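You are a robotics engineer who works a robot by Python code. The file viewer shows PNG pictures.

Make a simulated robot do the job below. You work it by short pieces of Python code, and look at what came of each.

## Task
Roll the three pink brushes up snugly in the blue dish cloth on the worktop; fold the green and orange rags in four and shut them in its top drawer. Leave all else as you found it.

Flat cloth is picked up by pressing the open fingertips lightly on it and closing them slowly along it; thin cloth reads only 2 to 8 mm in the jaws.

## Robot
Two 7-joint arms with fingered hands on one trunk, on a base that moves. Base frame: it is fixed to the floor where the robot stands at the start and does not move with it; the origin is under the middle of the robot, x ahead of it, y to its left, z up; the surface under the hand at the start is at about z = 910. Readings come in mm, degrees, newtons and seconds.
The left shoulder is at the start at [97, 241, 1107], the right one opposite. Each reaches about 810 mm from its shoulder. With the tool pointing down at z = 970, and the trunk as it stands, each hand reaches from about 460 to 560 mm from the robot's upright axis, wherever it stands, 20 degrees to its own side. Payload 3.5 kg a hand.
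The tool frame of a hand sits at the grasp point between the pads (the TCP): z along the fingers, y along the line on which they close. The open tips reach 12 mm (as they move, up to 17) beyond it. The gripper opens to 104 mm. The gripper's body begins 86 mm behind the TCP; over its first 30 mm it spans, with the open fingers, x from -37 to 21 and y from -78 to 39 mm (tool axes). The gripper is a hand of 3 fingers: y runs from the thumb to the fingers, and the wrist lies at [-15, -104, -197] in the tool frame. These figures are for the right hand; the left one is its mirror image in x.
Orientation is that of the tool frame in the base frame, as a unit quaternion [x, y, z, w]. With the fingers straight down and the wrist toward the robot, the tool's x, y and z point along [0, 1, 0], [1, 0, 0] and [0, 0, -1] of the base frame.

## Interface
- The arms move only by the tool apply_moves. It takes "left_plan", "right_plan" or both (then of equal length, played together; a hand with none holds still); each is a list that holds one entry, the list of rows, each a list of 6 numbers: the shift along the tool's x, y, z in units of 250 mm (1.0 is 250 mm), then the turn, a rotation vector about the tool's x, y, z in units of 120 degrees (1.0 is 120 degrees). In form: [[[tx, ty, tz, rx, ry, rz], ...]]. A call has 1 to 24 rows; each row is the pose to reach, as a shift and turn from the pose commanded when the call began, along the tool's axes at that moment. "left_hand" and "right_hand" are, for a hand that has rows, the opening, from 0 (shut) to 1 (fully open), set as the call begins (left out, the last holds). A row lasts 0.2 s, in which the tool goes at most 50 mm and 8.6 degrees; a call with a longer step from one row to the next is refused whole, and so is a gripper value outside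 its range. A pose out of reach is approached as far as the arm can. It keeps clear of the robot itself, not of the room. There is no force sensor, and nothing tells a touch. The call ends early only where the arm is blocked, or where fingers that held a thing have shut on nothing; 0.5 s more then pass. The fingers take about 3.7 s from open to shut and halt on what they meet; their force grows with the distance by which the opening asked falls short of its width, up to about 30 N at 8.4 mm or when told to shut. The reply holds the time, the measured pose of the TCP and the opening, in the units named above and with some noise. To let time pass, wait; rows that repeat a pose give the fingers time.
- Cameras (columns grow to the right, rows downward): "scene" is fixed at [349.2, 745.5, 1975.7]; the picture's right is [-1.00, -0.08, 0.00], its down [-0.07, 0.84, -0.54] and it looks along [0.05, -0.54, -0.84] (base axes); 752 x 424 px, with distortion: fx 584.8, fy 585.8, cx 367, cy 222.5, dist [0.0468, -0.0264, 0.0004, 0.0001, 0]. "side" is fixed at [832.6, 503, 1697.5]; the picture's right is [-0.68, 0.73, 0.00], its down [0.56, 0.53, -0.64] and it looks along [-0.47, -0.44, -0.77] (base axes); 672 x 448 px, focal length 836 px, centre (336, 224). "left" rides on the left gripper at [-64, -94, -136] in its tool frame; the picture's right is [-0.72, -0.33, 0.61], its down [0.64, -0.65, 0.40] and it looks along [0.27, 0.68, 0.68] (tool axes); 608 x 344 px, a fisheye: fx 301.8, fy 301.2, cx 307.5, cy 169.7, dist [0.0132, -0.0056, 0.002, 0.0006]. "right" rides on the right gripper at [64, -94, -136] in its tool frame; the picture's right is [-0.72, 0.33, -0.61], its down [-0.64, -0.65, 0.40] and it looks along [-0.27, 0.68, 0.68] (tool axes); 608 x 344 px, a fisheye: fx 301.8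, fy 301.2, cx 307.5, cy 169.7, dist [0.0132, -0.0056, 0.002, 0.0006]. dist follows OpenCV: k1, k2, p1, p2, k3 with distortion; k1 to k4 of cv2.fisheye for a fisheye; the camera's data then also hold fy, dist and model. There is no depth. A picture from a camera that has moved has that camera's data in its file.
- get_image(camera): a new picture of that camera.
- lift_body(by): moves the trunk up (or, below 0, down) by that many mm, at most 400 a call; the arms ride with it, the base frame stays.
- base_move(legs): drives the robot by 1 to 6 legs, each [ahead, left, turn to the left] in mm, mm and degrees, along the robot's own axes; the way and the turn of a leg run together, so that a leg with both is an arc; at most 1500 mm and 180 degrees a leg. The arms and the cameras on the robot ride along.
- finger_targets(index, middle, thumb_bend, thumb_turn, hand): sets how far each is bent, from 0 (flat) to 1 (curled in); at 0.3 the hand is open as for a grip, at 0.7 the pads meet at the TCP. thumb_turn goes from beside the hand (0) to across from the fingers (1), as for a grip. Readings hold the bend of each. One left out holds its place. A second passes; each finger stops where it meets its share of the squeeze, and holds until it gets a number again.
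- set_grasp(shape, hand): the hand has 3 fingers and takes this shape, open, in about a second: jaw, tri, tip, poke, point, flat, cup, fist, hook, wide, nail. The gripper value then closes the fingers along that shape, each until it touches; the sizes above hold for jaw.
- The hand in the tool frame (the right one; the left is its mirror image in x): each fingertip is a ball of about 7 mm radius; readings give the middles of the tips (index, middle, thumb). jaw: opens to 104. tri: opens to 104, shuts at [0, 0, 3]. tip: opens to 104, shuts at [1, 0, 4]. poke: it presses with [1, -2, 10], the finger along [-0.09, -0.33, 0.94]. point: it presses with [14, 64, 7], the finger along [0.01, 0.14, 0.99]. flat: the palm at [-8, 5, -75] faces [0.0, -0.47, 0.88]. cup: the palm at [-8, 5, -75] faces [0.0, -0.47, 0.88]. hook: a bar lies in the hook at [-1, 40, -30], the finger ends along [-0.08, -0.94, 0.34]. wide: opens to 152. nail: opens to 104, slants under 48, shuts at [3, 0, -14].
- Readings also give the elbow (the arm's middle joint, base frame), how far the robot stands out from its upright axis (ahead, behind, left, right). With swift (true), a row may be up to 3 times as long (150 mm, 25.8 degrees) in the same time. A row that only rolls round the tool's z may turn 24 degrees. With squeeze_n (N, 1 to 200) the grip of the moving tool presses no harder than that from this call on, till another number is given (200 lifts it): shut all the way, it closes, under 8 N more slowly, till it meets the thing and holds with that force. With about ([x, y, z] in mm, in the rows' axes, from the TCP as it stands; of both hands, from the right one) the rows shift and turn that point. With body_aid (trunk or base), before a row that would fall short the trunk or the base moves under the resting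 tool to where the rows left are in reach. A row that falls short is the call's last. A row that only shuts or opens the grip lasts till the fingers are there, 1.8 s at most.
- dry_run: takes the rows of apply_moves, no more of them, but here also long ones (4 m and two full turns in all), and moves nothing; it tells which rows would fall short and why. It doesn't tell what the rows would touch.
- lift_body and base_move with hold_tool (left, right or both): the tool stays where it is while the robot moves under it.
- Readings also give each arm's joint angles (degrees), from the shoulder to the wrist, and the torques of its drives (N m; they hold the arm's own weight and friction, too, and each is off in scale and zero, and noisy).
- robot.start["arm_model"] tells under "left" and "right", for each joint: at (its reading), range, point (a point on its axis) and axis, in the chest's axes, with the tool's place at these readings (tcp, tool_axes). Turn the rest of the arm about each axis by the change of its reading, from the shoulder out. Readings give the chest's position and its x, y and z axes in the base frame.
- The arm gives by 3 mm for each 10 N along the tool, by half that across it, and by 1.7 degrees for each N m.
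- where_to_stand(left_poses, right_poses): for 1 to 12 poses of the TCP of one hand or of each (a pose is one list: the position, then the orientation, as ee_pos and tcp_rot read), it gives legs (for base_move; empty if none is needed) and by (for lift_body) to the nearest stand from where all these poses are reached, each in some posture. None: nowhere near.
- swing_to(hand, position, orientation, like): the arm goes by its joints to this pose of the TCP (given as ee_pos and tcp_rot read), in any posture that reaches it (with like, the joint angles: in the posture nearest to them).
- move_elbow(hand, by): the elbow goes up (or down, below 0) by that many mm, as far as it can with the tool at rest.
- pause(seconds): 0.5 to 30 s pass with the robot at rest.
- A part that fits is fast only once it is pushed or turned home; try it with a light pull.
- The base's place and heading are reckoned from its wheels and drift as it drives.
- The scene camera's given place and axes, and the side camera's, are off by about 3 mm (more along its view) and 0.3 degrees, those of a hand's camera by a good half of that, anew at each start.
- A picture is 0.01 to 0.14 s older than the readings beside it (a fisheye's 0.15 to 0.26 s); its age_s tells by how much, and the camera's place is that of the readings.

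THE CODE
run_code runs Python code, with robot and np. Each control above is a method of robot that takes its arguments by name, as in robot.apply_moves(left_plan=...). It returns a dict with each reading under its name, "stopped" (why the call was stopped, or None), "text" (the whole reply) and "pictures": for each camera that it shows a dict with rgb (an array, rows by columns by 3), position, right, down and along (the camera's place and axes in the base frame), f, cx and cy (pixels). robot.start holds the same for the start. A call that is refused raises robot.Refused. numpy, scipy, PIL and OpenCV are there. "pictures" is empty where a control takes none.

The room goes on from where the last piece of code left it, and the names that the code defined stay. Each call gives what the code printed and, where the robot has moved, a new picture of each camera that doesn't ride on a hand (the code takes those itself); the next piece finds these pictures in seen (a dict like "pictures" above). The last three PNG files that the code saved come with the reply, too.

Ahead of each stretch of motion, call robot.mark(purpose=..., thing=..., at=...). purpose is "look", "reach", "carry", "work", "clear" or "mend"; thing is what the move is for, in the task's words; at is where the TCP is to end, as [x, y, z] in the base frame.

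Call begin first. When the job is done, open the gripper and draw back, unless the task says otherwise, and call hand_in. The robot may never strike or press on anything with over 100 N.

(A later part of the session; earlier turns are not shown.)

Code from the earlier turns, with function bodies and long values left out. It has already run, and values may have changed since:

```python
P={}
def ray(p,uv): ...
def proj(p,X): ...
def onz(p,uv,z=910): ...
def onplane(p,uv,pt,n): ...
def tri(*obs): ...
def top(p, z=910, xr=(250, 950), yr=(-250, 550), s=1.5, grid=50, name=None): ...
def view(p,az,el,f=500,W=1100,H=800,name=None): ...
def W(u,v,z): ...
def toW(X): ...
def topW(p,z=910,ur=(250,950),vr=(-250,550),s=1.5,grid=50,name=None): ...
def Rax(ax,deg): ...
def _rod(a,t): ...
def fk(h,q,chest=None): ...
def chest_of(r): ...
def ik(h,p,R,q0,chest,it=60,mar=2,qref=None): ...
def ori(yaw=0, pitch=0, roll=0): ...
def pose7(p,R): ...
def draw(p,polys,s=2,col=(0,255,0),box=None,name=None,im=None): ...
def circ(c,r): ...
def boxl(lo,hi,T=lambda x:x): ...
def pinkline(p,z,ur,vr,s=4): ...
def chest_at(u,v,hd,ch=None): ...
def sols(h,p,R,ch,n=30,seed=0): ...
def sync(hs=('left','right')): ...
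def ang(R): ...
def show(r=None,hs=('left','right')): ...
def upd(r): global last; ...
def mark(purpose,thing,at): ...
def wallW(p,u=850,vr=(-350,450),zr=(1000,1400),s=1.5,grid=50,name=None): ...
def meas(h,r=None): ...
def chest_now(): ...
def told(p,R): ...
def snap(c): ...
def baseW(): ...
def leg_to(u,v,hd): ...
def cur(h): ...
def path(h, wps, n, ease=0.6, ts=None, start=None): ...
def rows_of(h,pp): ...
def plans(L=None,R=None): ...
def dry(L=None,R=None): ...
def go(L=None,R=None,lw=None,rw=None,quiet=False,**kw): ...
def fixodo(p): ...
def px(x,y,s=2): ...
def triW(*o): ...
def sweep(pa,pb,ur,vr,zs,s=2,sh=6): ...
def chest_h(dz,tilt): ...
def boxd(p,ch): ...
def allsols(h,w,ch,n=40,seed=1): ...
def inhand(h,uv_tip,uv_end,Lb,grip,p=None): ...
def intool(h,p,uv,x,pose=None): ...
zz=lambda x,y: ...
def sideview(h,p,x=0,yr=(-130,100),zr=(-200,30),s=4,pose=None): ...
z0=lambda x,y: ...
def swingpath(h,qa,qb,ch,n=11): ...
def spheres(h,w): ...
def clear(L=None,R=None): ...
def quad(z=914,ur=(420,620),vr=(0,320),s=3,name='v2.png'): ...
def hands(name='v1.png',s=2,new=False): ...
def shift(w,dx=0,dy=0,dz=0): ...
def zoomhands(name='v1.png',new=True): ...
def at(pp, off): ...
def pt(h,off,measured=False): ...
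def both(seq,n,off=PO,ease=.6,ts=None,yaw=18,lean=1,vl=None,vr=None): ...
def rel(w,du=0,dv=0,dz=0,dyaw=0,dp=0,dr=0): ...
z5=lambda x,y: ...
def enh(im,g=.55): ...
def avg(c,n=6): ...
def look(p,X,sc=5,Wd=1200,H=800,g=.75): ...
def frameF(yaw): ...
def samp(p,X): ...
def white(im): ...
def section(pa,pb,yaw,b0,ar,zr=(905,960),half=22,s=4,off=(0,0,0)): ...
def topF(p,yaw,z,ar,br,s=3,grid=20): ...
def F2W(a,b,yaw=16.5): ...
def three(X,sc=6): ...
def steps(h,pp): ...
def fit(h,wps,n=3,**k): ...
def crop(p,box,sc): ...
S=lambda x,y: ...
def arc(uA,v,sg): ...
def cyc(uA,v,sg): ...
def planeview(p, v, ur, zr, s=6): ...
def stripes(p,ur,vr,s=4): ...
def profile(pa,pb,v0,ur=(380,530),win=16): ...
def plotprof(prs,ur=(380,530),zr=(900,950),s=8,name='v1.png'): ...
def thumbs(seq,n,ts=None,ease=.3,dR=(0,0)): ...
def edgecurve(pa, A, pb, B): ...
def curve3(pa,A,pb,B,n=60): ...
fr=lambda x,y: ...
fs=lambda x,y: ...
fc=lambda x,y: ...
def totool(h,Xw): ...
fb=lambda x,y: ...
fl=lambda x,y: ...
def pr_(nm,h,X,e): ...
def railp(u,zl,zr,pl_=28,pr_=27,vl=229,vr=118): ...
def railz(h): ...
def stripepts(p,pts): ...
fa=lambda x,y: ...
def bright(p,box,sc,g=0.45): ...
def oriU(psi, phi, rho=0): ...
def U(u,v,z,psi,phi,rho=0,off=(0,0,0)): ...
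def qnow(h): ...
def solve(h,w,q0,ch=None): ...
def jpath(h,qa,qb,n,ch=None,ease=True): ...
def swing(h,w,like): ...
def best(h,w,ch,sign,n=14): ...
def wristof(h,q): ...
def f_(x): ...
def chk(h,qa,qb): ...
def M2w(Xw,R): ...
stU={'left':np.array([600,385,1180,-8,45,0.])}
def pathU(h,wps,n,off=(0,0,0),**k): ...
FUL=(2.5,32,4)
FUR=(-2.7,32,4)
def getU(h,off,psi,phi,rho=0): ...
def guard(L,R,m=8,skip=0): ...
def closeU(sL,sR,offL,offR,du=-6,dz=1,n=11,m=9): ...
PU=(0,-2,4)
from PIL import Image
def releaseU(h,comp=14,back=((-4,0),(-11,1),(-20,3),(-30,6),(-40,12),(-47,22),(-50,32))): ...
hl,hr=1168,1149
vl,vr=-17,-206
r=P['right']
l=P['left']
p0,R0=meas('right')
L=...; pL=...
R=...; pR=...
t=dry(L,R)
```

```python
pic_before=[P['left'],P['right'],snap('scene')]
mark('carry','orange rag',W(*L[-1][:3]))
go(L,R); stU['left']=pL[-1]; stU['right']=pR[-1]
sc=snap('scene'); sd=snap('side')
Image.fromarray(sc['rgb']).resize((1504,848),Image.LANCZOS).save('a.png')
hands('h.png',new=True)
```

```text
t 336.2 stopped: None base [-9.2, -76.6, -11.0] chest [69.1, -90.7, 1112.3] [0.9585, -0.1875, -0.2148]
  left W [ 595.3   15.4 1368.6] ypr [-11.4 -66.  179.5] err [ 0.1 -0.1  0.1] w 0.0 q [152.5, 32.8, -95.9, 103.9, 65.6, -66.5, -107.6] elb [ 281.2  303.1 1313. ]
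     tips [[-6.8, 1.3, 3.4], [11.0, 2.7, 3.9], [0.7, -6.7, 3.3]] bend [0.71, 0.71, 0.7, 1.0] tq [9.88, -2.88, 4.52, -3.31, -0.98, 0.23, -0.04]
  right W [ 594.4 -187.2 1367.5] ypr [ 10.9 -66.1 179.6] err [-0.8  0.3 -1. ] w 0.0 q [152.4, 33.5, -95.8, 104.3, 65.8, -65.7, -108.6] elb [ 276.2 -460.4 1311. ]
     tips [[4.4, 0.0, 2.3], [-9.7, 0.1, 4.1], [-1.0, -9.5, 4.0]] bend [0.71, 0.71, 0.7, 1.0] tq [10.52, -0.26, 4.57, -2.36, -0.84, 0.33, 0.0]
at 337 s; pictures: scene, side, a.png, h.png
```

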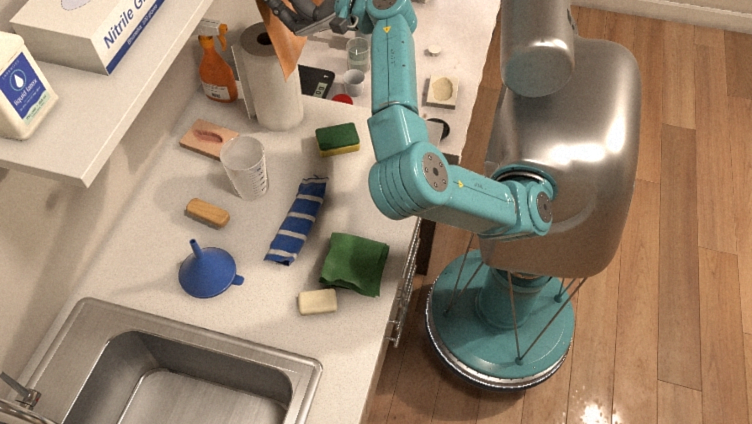

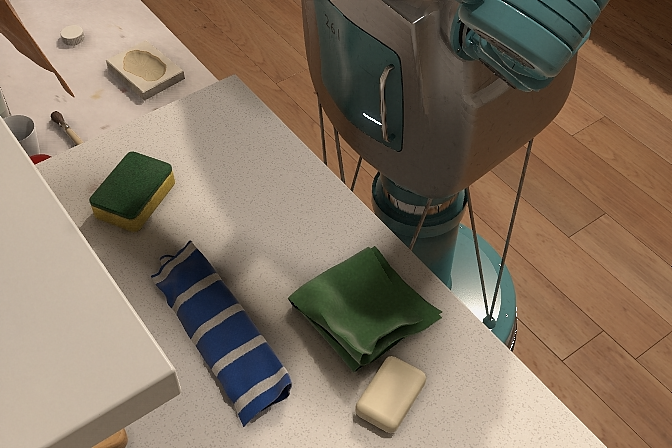

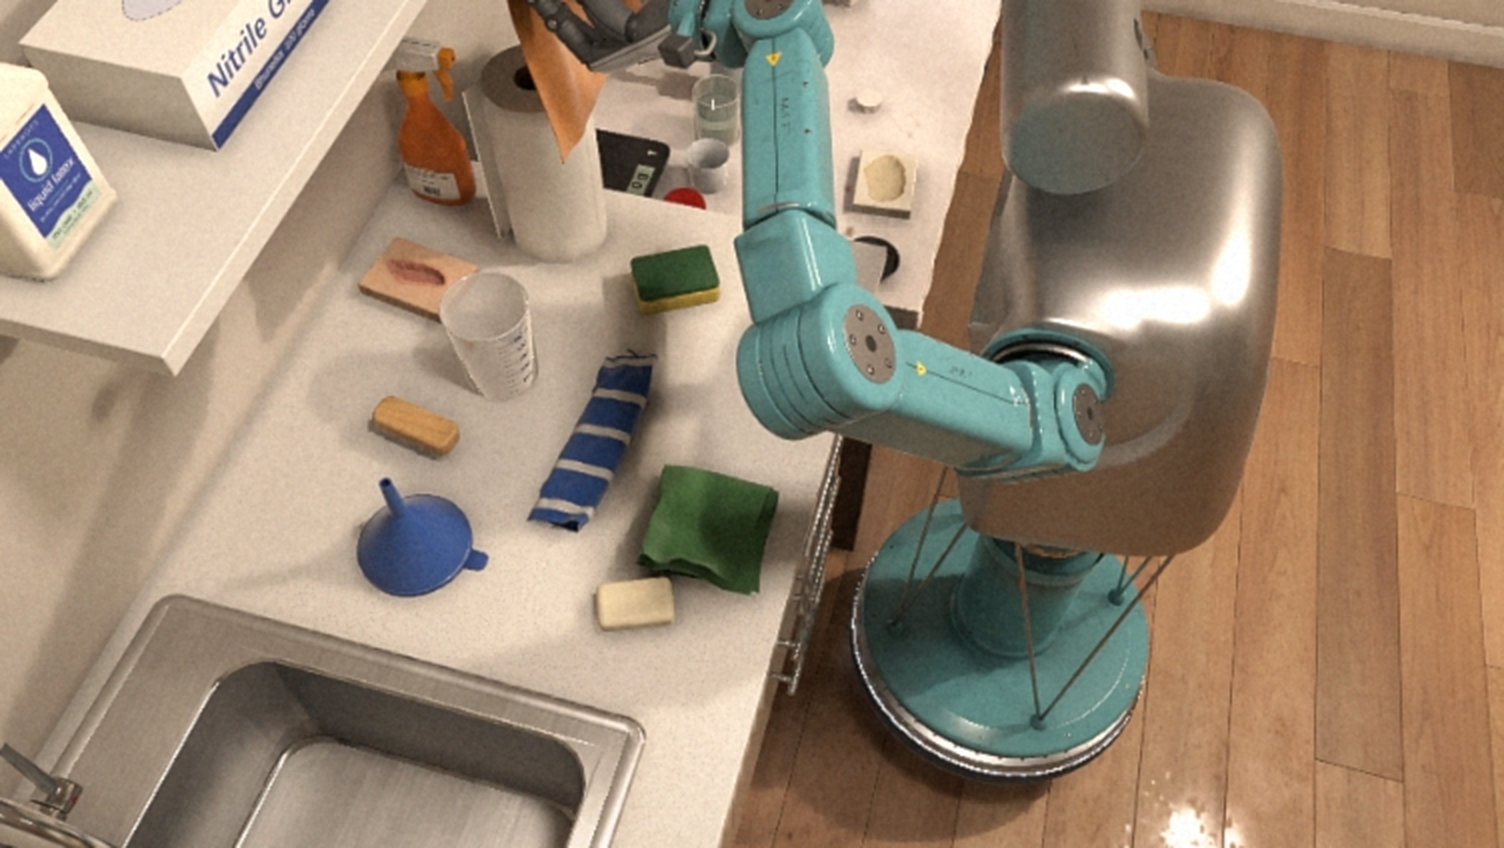

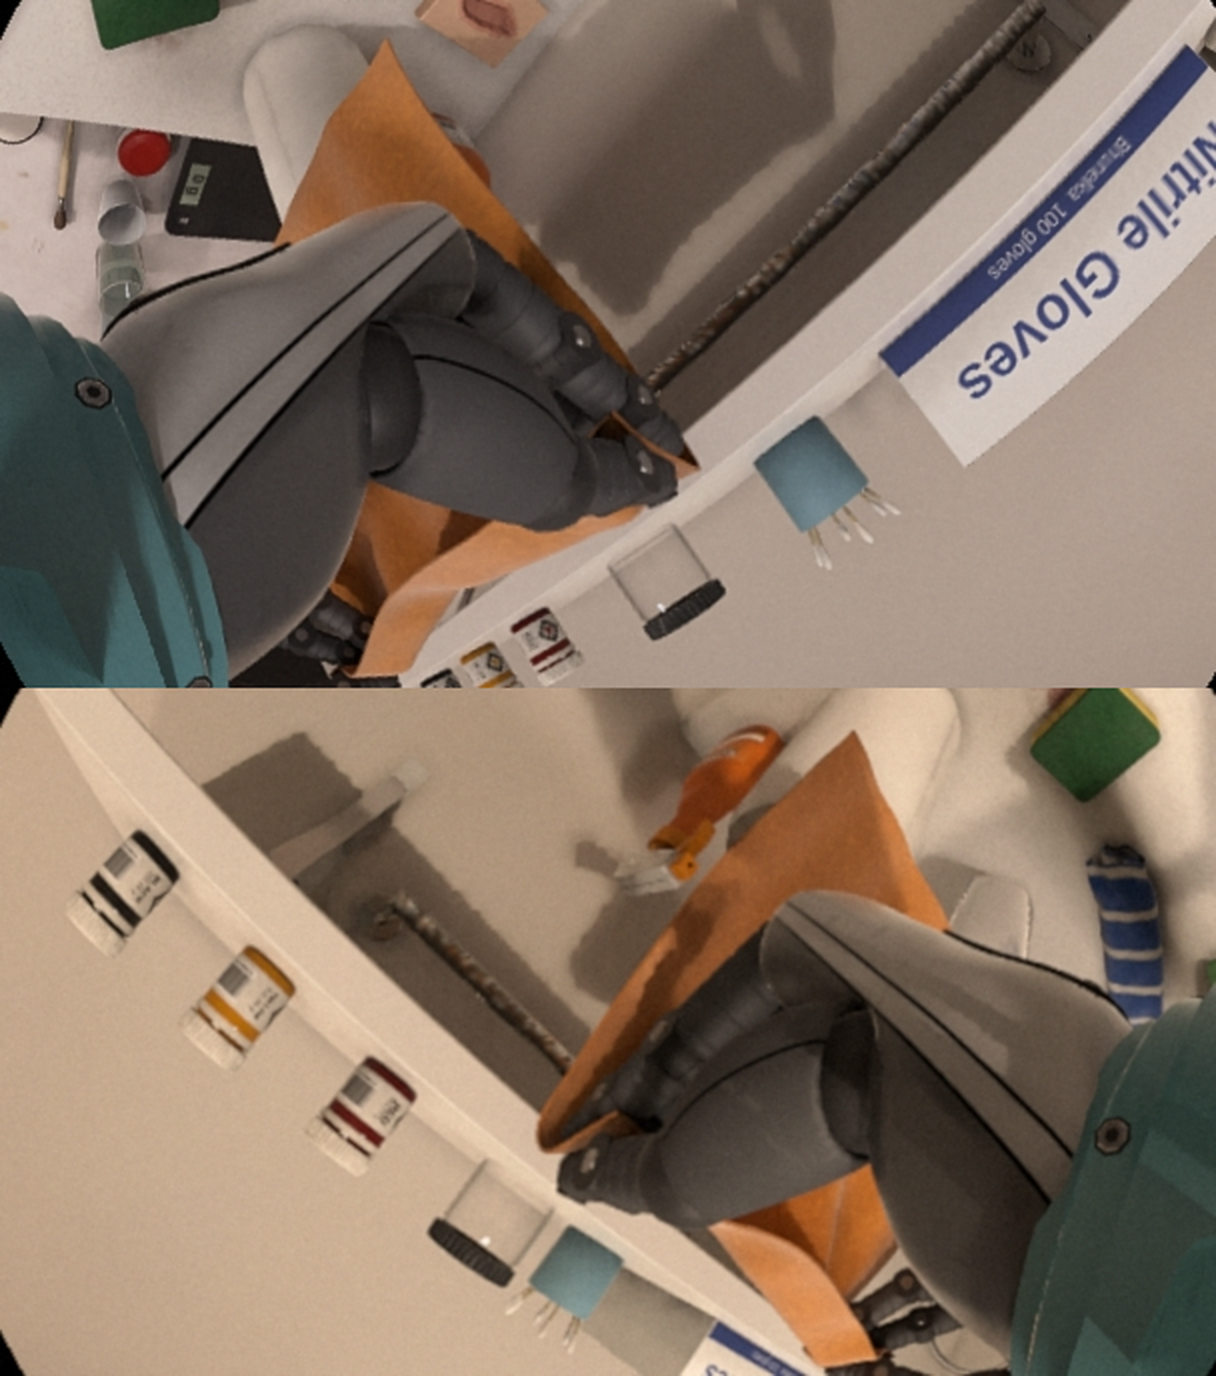

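```python
s0=robot.start['pictures']['scene']['rgb']
mark('carry','orange rag',W(405,109,1372))
leg=leg_to(-190,10,0); print(leg)
upd(robot.base_move(legs=[leg])); sync(); show(); print(baseW())
sc=avg('scene',3); sd=snap('side')
box=(170,0,330,150)
Image.fromarray(np.hstack([np.array(Image.fromarray(x).crop(box).resize((800,750),Image.LANCZOS)) for x in (s0,sc['rgb'])])).save('a.png')
hands('h.png',new=True)
quad(911,(280,600),(-200,200),2)
```

```text
[-193.0, 93.6, 0.2]
t 339.2 stopped: None base [-183.0, 55.4, -10.7] chest [-110.6, 39.0, 1112.3] [0.9587, -0.1869, -0.2145]
  left W [ 394.8  109.  1368.5] ypr [ -10.4  -66.  -179.6] err [0. 0. 0.] w 0.0 q [152.5, 32.7, -96.0, 103.8, 65.5, -66.5, -107.9] elb [  80.2  396.  1313. ]
     tips [[-6.8, 1.3, 3.4], [11.0, 2.7, 3.9], [0.7, -6.7, 3.3]] bend [0.71, 0.71, 0.7, 1.0] tq [9.29, -2.16, 4.54, -3.2, -0.89, 0.19, -0.09]
  right W [ 393.5  -93.6 1368.2] ypr [ 10.9 -66.1 179.6] err [0. 0. 0.] w 0.0 q [152.4, 33.6, -95.9, 104.3, 65.8, -65.6, -108.6] elb [  76.2 -367.2 1311. ]
     tips [[4.4, 0.0, 2.3], [-9.7, 0.1, 4.1], [-1.0, -9.5, 4.0]] bend [0.71, 0.71, 0.7, 1.0] tq [9.89, -0.47, 4.76, -2.59, -0.74, 0.27, -0.01]
[-192.6   13.1    0.1]
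at 341 s; pictures: scene, side, a.png, h.png, v2.png
```

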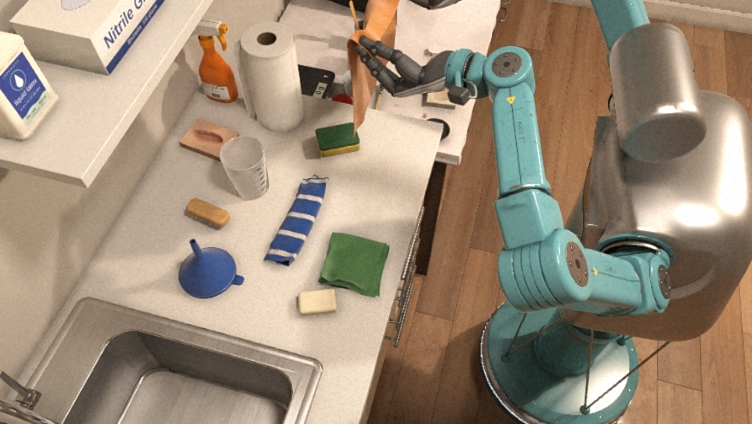

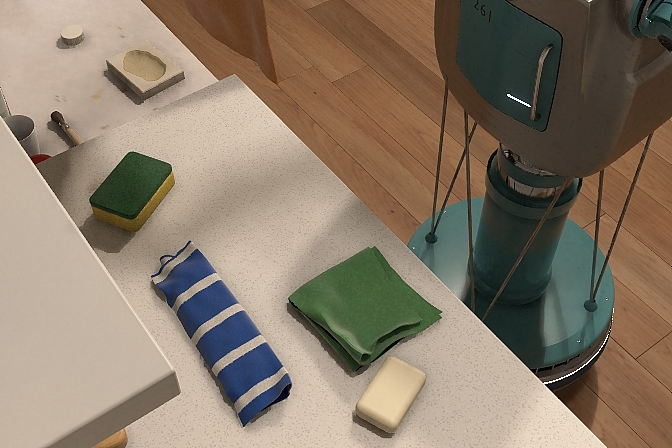

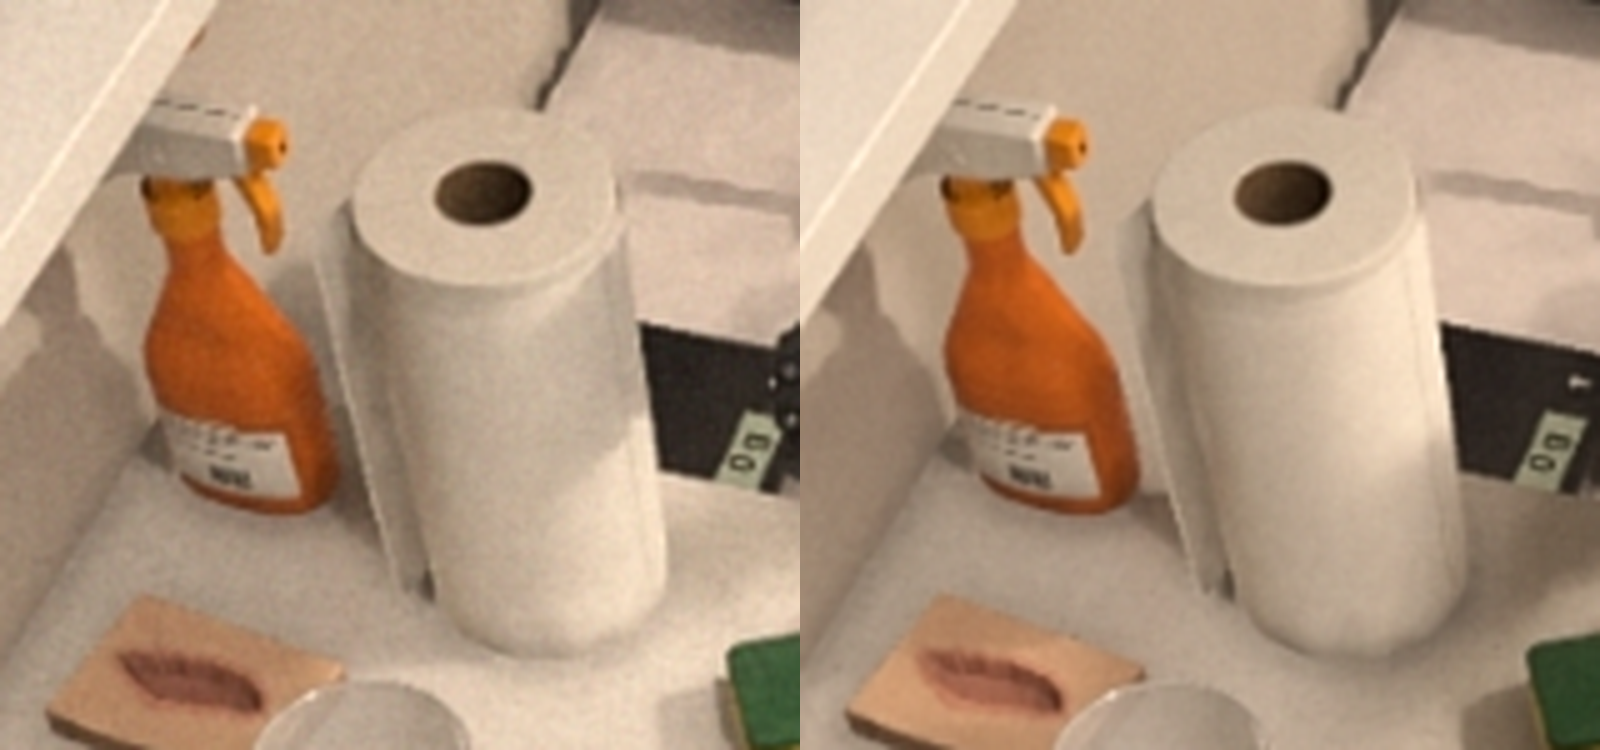

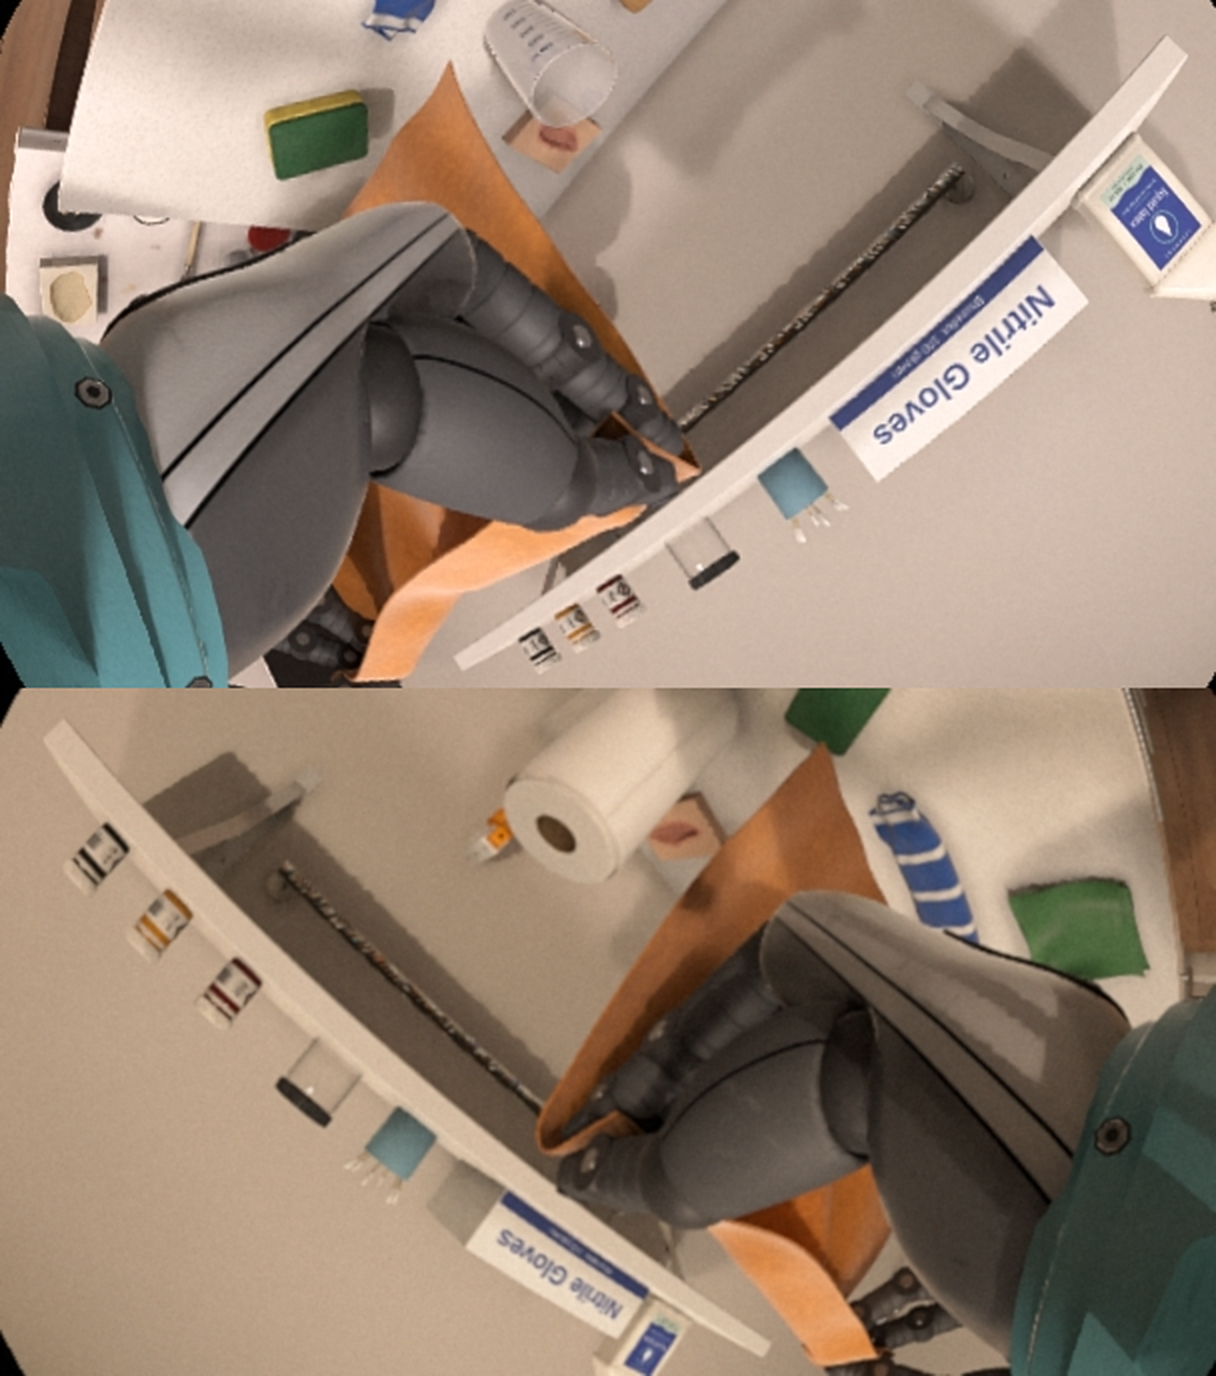

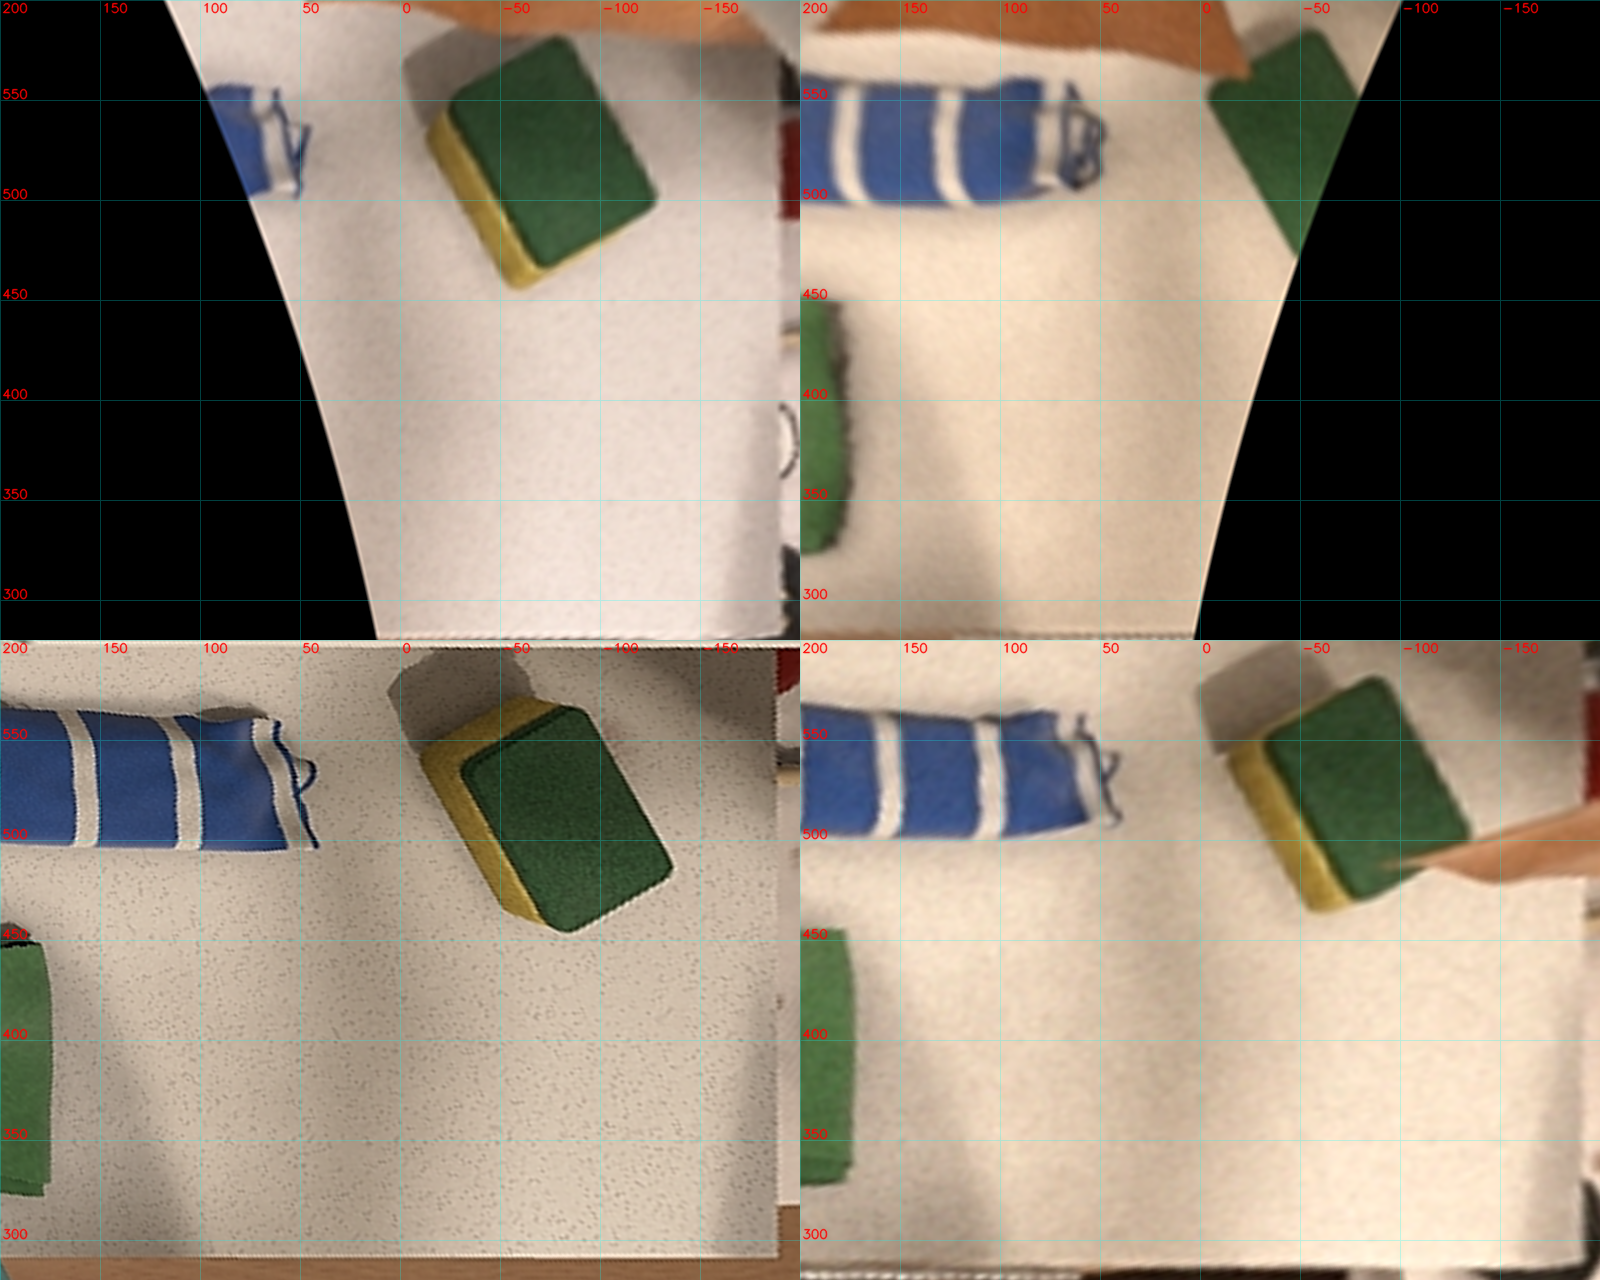

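```python
stU['left']=getU('left',PU,-10.4,24); stU['right']=getU('right',PU,10.9,24)
pL,L=pathU('left',[(306,110,1148,-10,-45,0)],15,off=PU,ease=.85)
pR,R=pathU('right',[(304,-97,1148,10,-45,0)],15,off=PU,ease=.85)
print(steps('left',L),steps('right',R)); guard(L,R); t=dry(L,R); assert 'every row' in t['text']
mark('carry','orange rag',W(*L[-1][:3]))
go(L,R); stU['left']=pL[-1]; stU['right']=pR[-1]
sc=snap('scene'); sd=snap('side')
Image.fromarray(sc['rgb']).resize((1504,848),Image.LANCZOS).save('a.png')
Image.fromarray(sd['rgb']).resize((1344,896),Image.LANCZOS).save('b.png')
hands('h.png',new=True)
```

```text
(np.float64(23.502195728405447), np.float64(6.820708842074407)) (np.float64(23.50672328919165), np.float64(6.821173862490243))
clear {'hands': (92, 14, (2, 2))}
DRY: every row is in reach
left fingertips at the last pose, as now bent (base frame): [[326.0, 64.0, 1146.0], [319.0, 48.0, 1145.0], [328.0, 55.0, 1152.0]]
right fingertips at the last pose, as now bent (base frame): [[283.0, -150.0, 1147.0], [284.0, -136.0, 1147.0], [290.0, -145.0, 1154.0]]
t 344.3 stopped: None base [-183.1, 55.5, -10.7] chest [-110.8, 38.9, 1113.0] [0.9588, -0.1869, -0.2139]
  left W [ 302.1  110.9 1149.3] ypr [169.8 -45.   -0.1] err [ 0.3  0.1 -0.1] w 0.0 q [142.7, 25.2, -94.2, 92.5, 120.3, -97.2, -121.2] elb [ 123.8  359.6 1292. ]
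     tips [[-6.8, 1.3, 3.4], [11.0, 2.7, 3.9], [0.7, -6.7, 3.3]] bend [0.71, 0.71, 0.7, 1.0] tq [10.52, -1.1, 4.58, -2.32, -0.24, -0.07, -0.05]
  right W [ 299.9  -97.5 1149. ] ypr [-169.8  -45.     0.1] err [ 0.1  0.2 -0.4] w 0.0 q [143.2, 26.1, -94.7, 93.4, 120.7, -96.8, -122.0] elb [ 118.1 -330.7 1292. ]
     tips [[4.4, -1.3, 2.8], [-10.1, -1.6, 3.4], [-0.2, -11.3, 4.4]] bend [0.71, 0.72, 0.7, 1.0] tq [11.5, 0.29, 4.83, -1.63, -0.05, -0.03, 0.06]
at 345 s; pictures: scene, side, a.png, b.png, h.png
```

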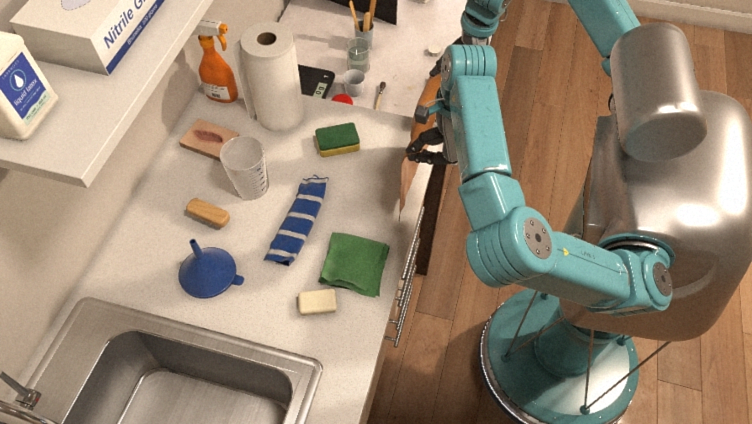

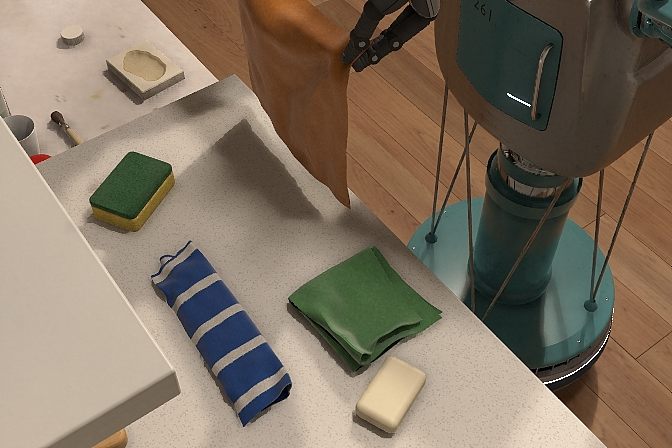

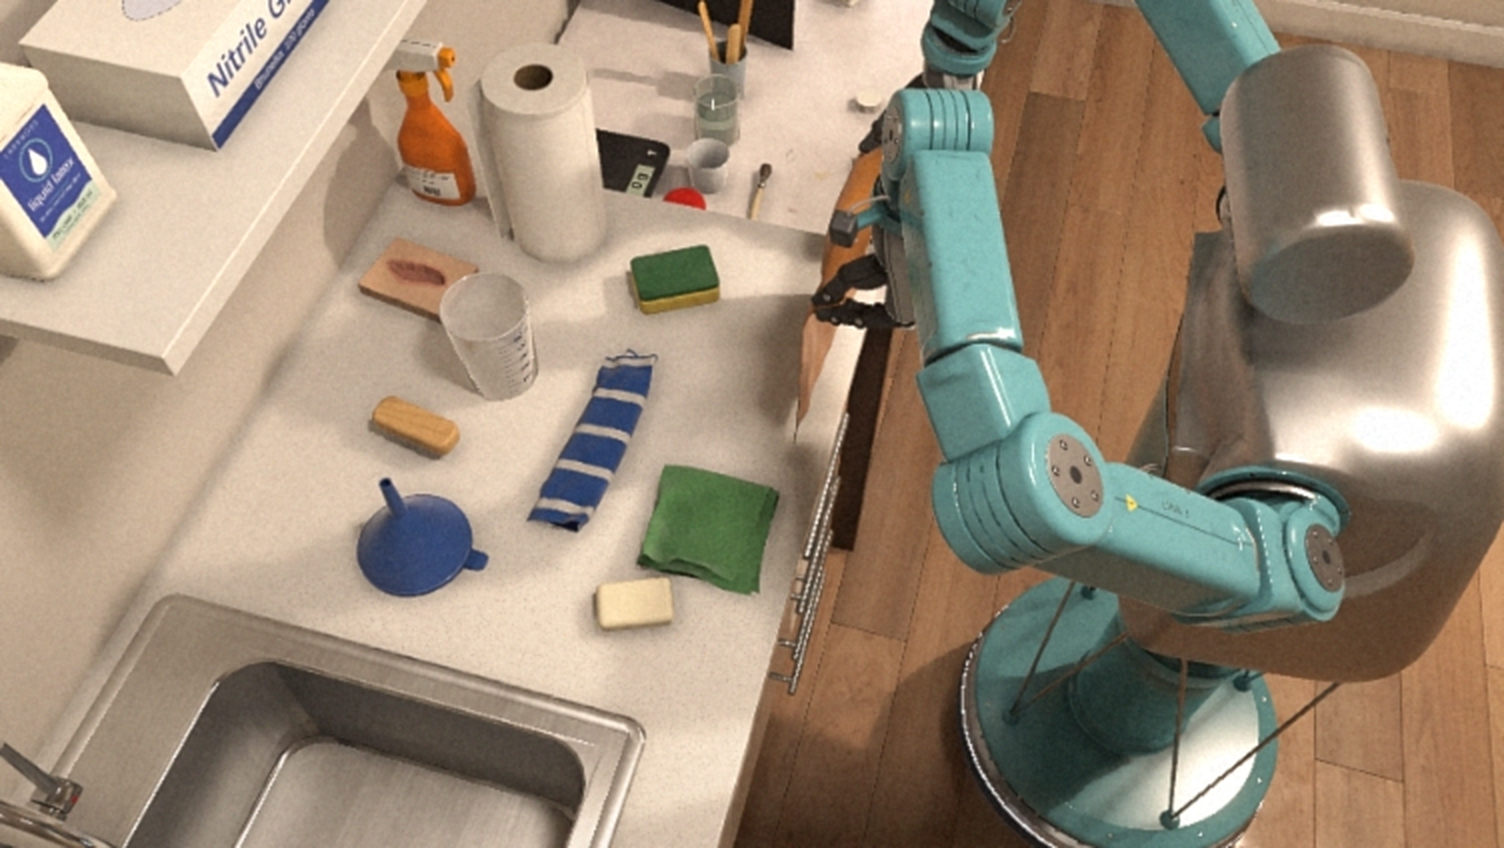

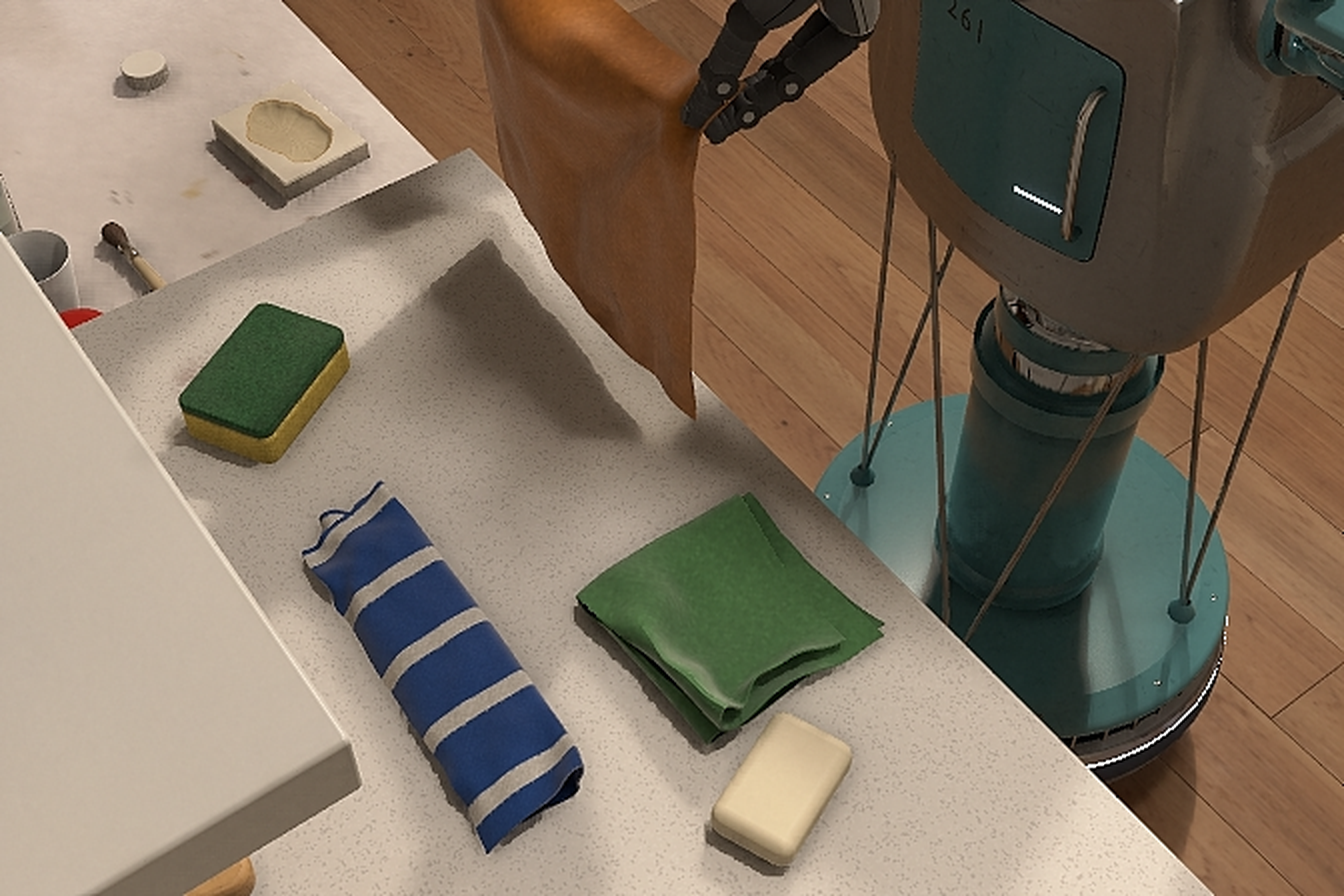

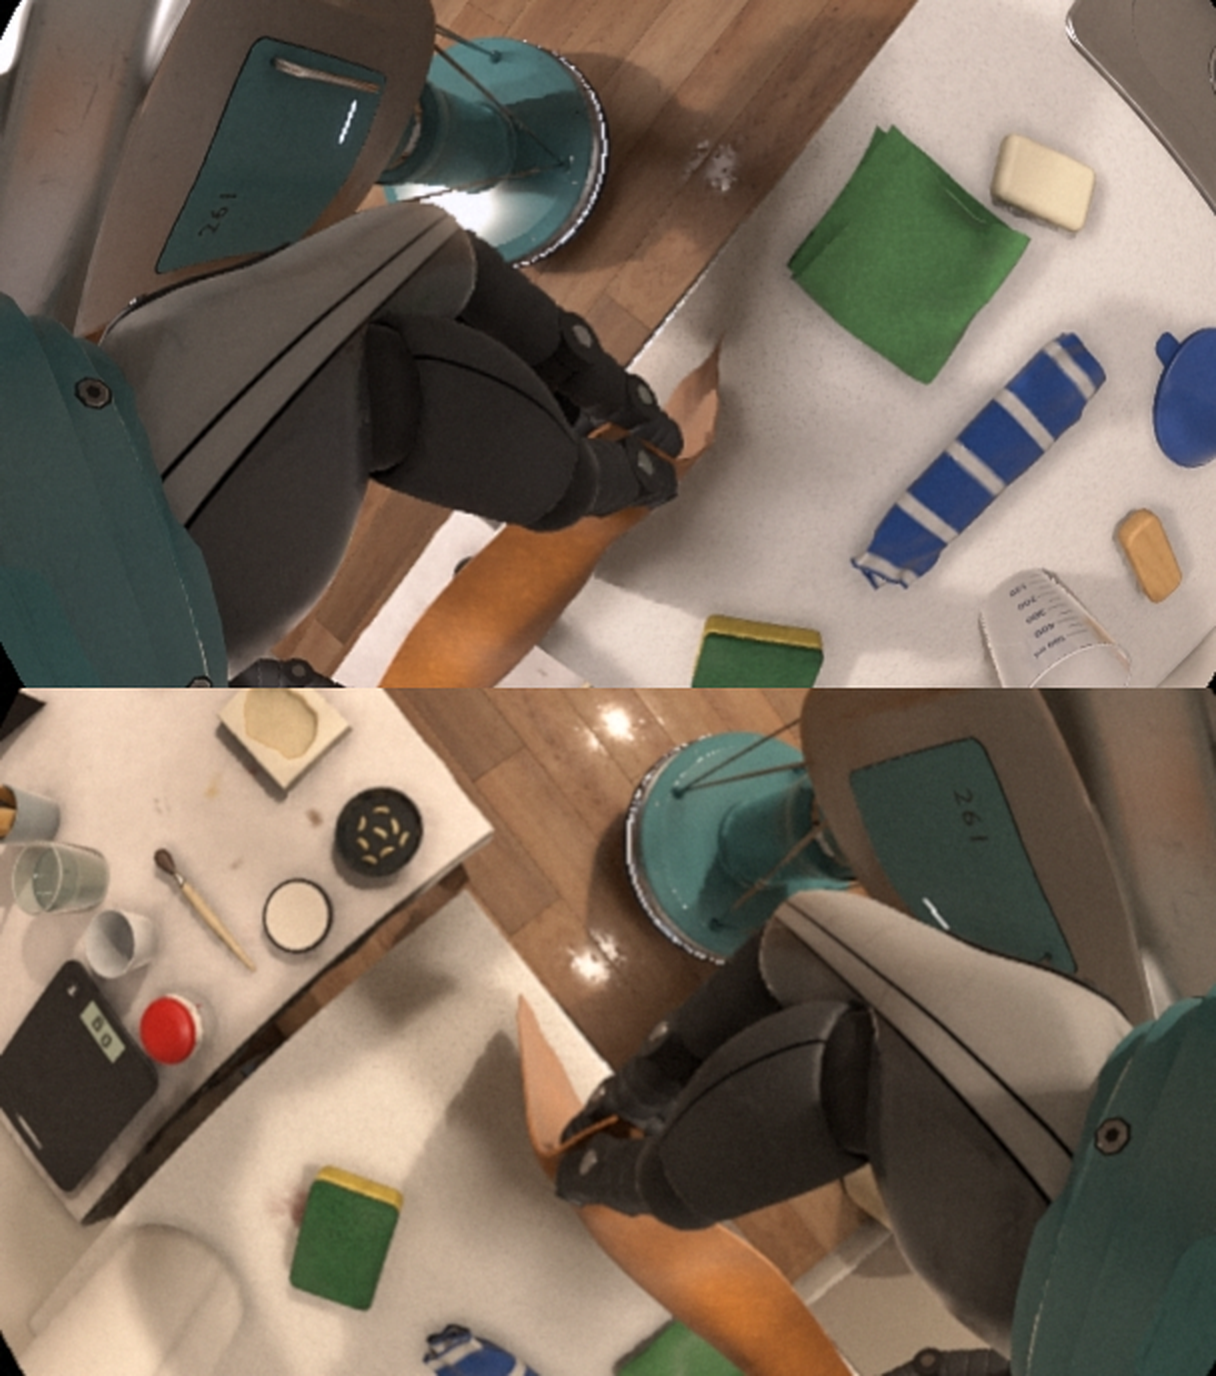

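```python
l=P['left']; r=P['right']
print(triW((sd,px(695,419)),(sc,px(795,440)),(l,px(720,340))))
print(triW((sd,px(503,178)),(r,px(520,995-688))))
print(triW((sd,px(695,419)),(l,px(720,340))))
```

```text
(array([321.2, 119. , 923.5]), [2.7, 5.2, 4.2])
(array([ 300.1, -120.1,  935.6]), [3.2, 3.2])
(array([317.4, 116.8, 917.1]), [0.7, 0.7])
at 345 s; pictures: none, as the robot has not moved
```

```python
wp=[(311,1138),(327,1119),(376,1069),(411,1025),(405,998)]
pL,L=pathU('left',[(u,110,z,-10,-45,0) for u,z in wp],14,off=PU,ts=np.array([1.2,2.6,5.3,8,10]),ease=.4)
pR,R=pathU('right',[(u+1,-97,z-3,10,-45,0) for u,z in wp],14,off=PU,ts=np.array([1.2,2.6,5.3,8,10]),ease=.4)
guard(L,R); t=dry(L,R); assert 'every row' in t['text']
mark('work','orange rag',W(*L[-1][:3]))
go(L,R); stU['left']=pL[-1]; stU['right']=pR[-1]
sc=snap('scene'); sd=snap('side')
Image.fromarray(sd['rgb']).resize((1344,896),Image.LANCZOS).save('b.png')
hands('h.png',new=True)
quad(911,(260,500),(-150,170),2.5)
```

```text
clear {'hands': (92, 13, (2, 2))}
DRY: every row is in reach
left fingertips at the last pose, as now bent (base frame): [[423.0, 46.0, 996.0], [416.0, 29.0, 995.0], [425.0, 36.0, 1001.0]]
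right fingertips at the last pose, as now bent (base frame): [[384.0, -169.0, 995.0], [384.0, -155.0, 994.0], [391.0, -164.0, 1001.0]]
t 347.8 stopped: None base [-183.1, 55.5, -10.7] chest [-110.7, 38.9, 1113.0] [0.9588, -0.1869, -0.214]
  left W [401.2 110.4 998.8] ypr [170.1 -45.   -0. ] err [ 0.4 -0.3 -0.6] w 0.0 q [125.3, 21.7, -104.0, 85.0, 105.3, -82.0, -129.1] elb [ 174.9  342.8 1216. ]
     tips [[-6.8, 1.3, 3.4], [11.0, 2.7, 3.9], [0.7, -6.7, 3.3]] bend [0.71, 0.71, 0.7, 1.0] tq [14.07, -1.06, 5.4, -1.33, -0.12, -0.17, -0.08]
  right W [401.9 -97.8 995.9] ypr [-169.9  -45.1    0.1] err [ 0.1 -0.1 -0.5] w 0.0 q [125.5, 22.3, -104.9, 85.2, 105.6, -81.3, -130.2] elb [ 171.6 -312.4 1216. ]
     tips [[4.4, -1.3, 2.8], [-10.1, -1.6, 3.4], [-0.2, -11.3, 4.4]] bend [0.71, 0.72, 0.7, 1.0] tq [14.54, 0.74, 5.61, -0.63, -0.1, 0.07, 0.1]
at 348 s; pictures: scene, side, b.png, h.png, v2.png
```

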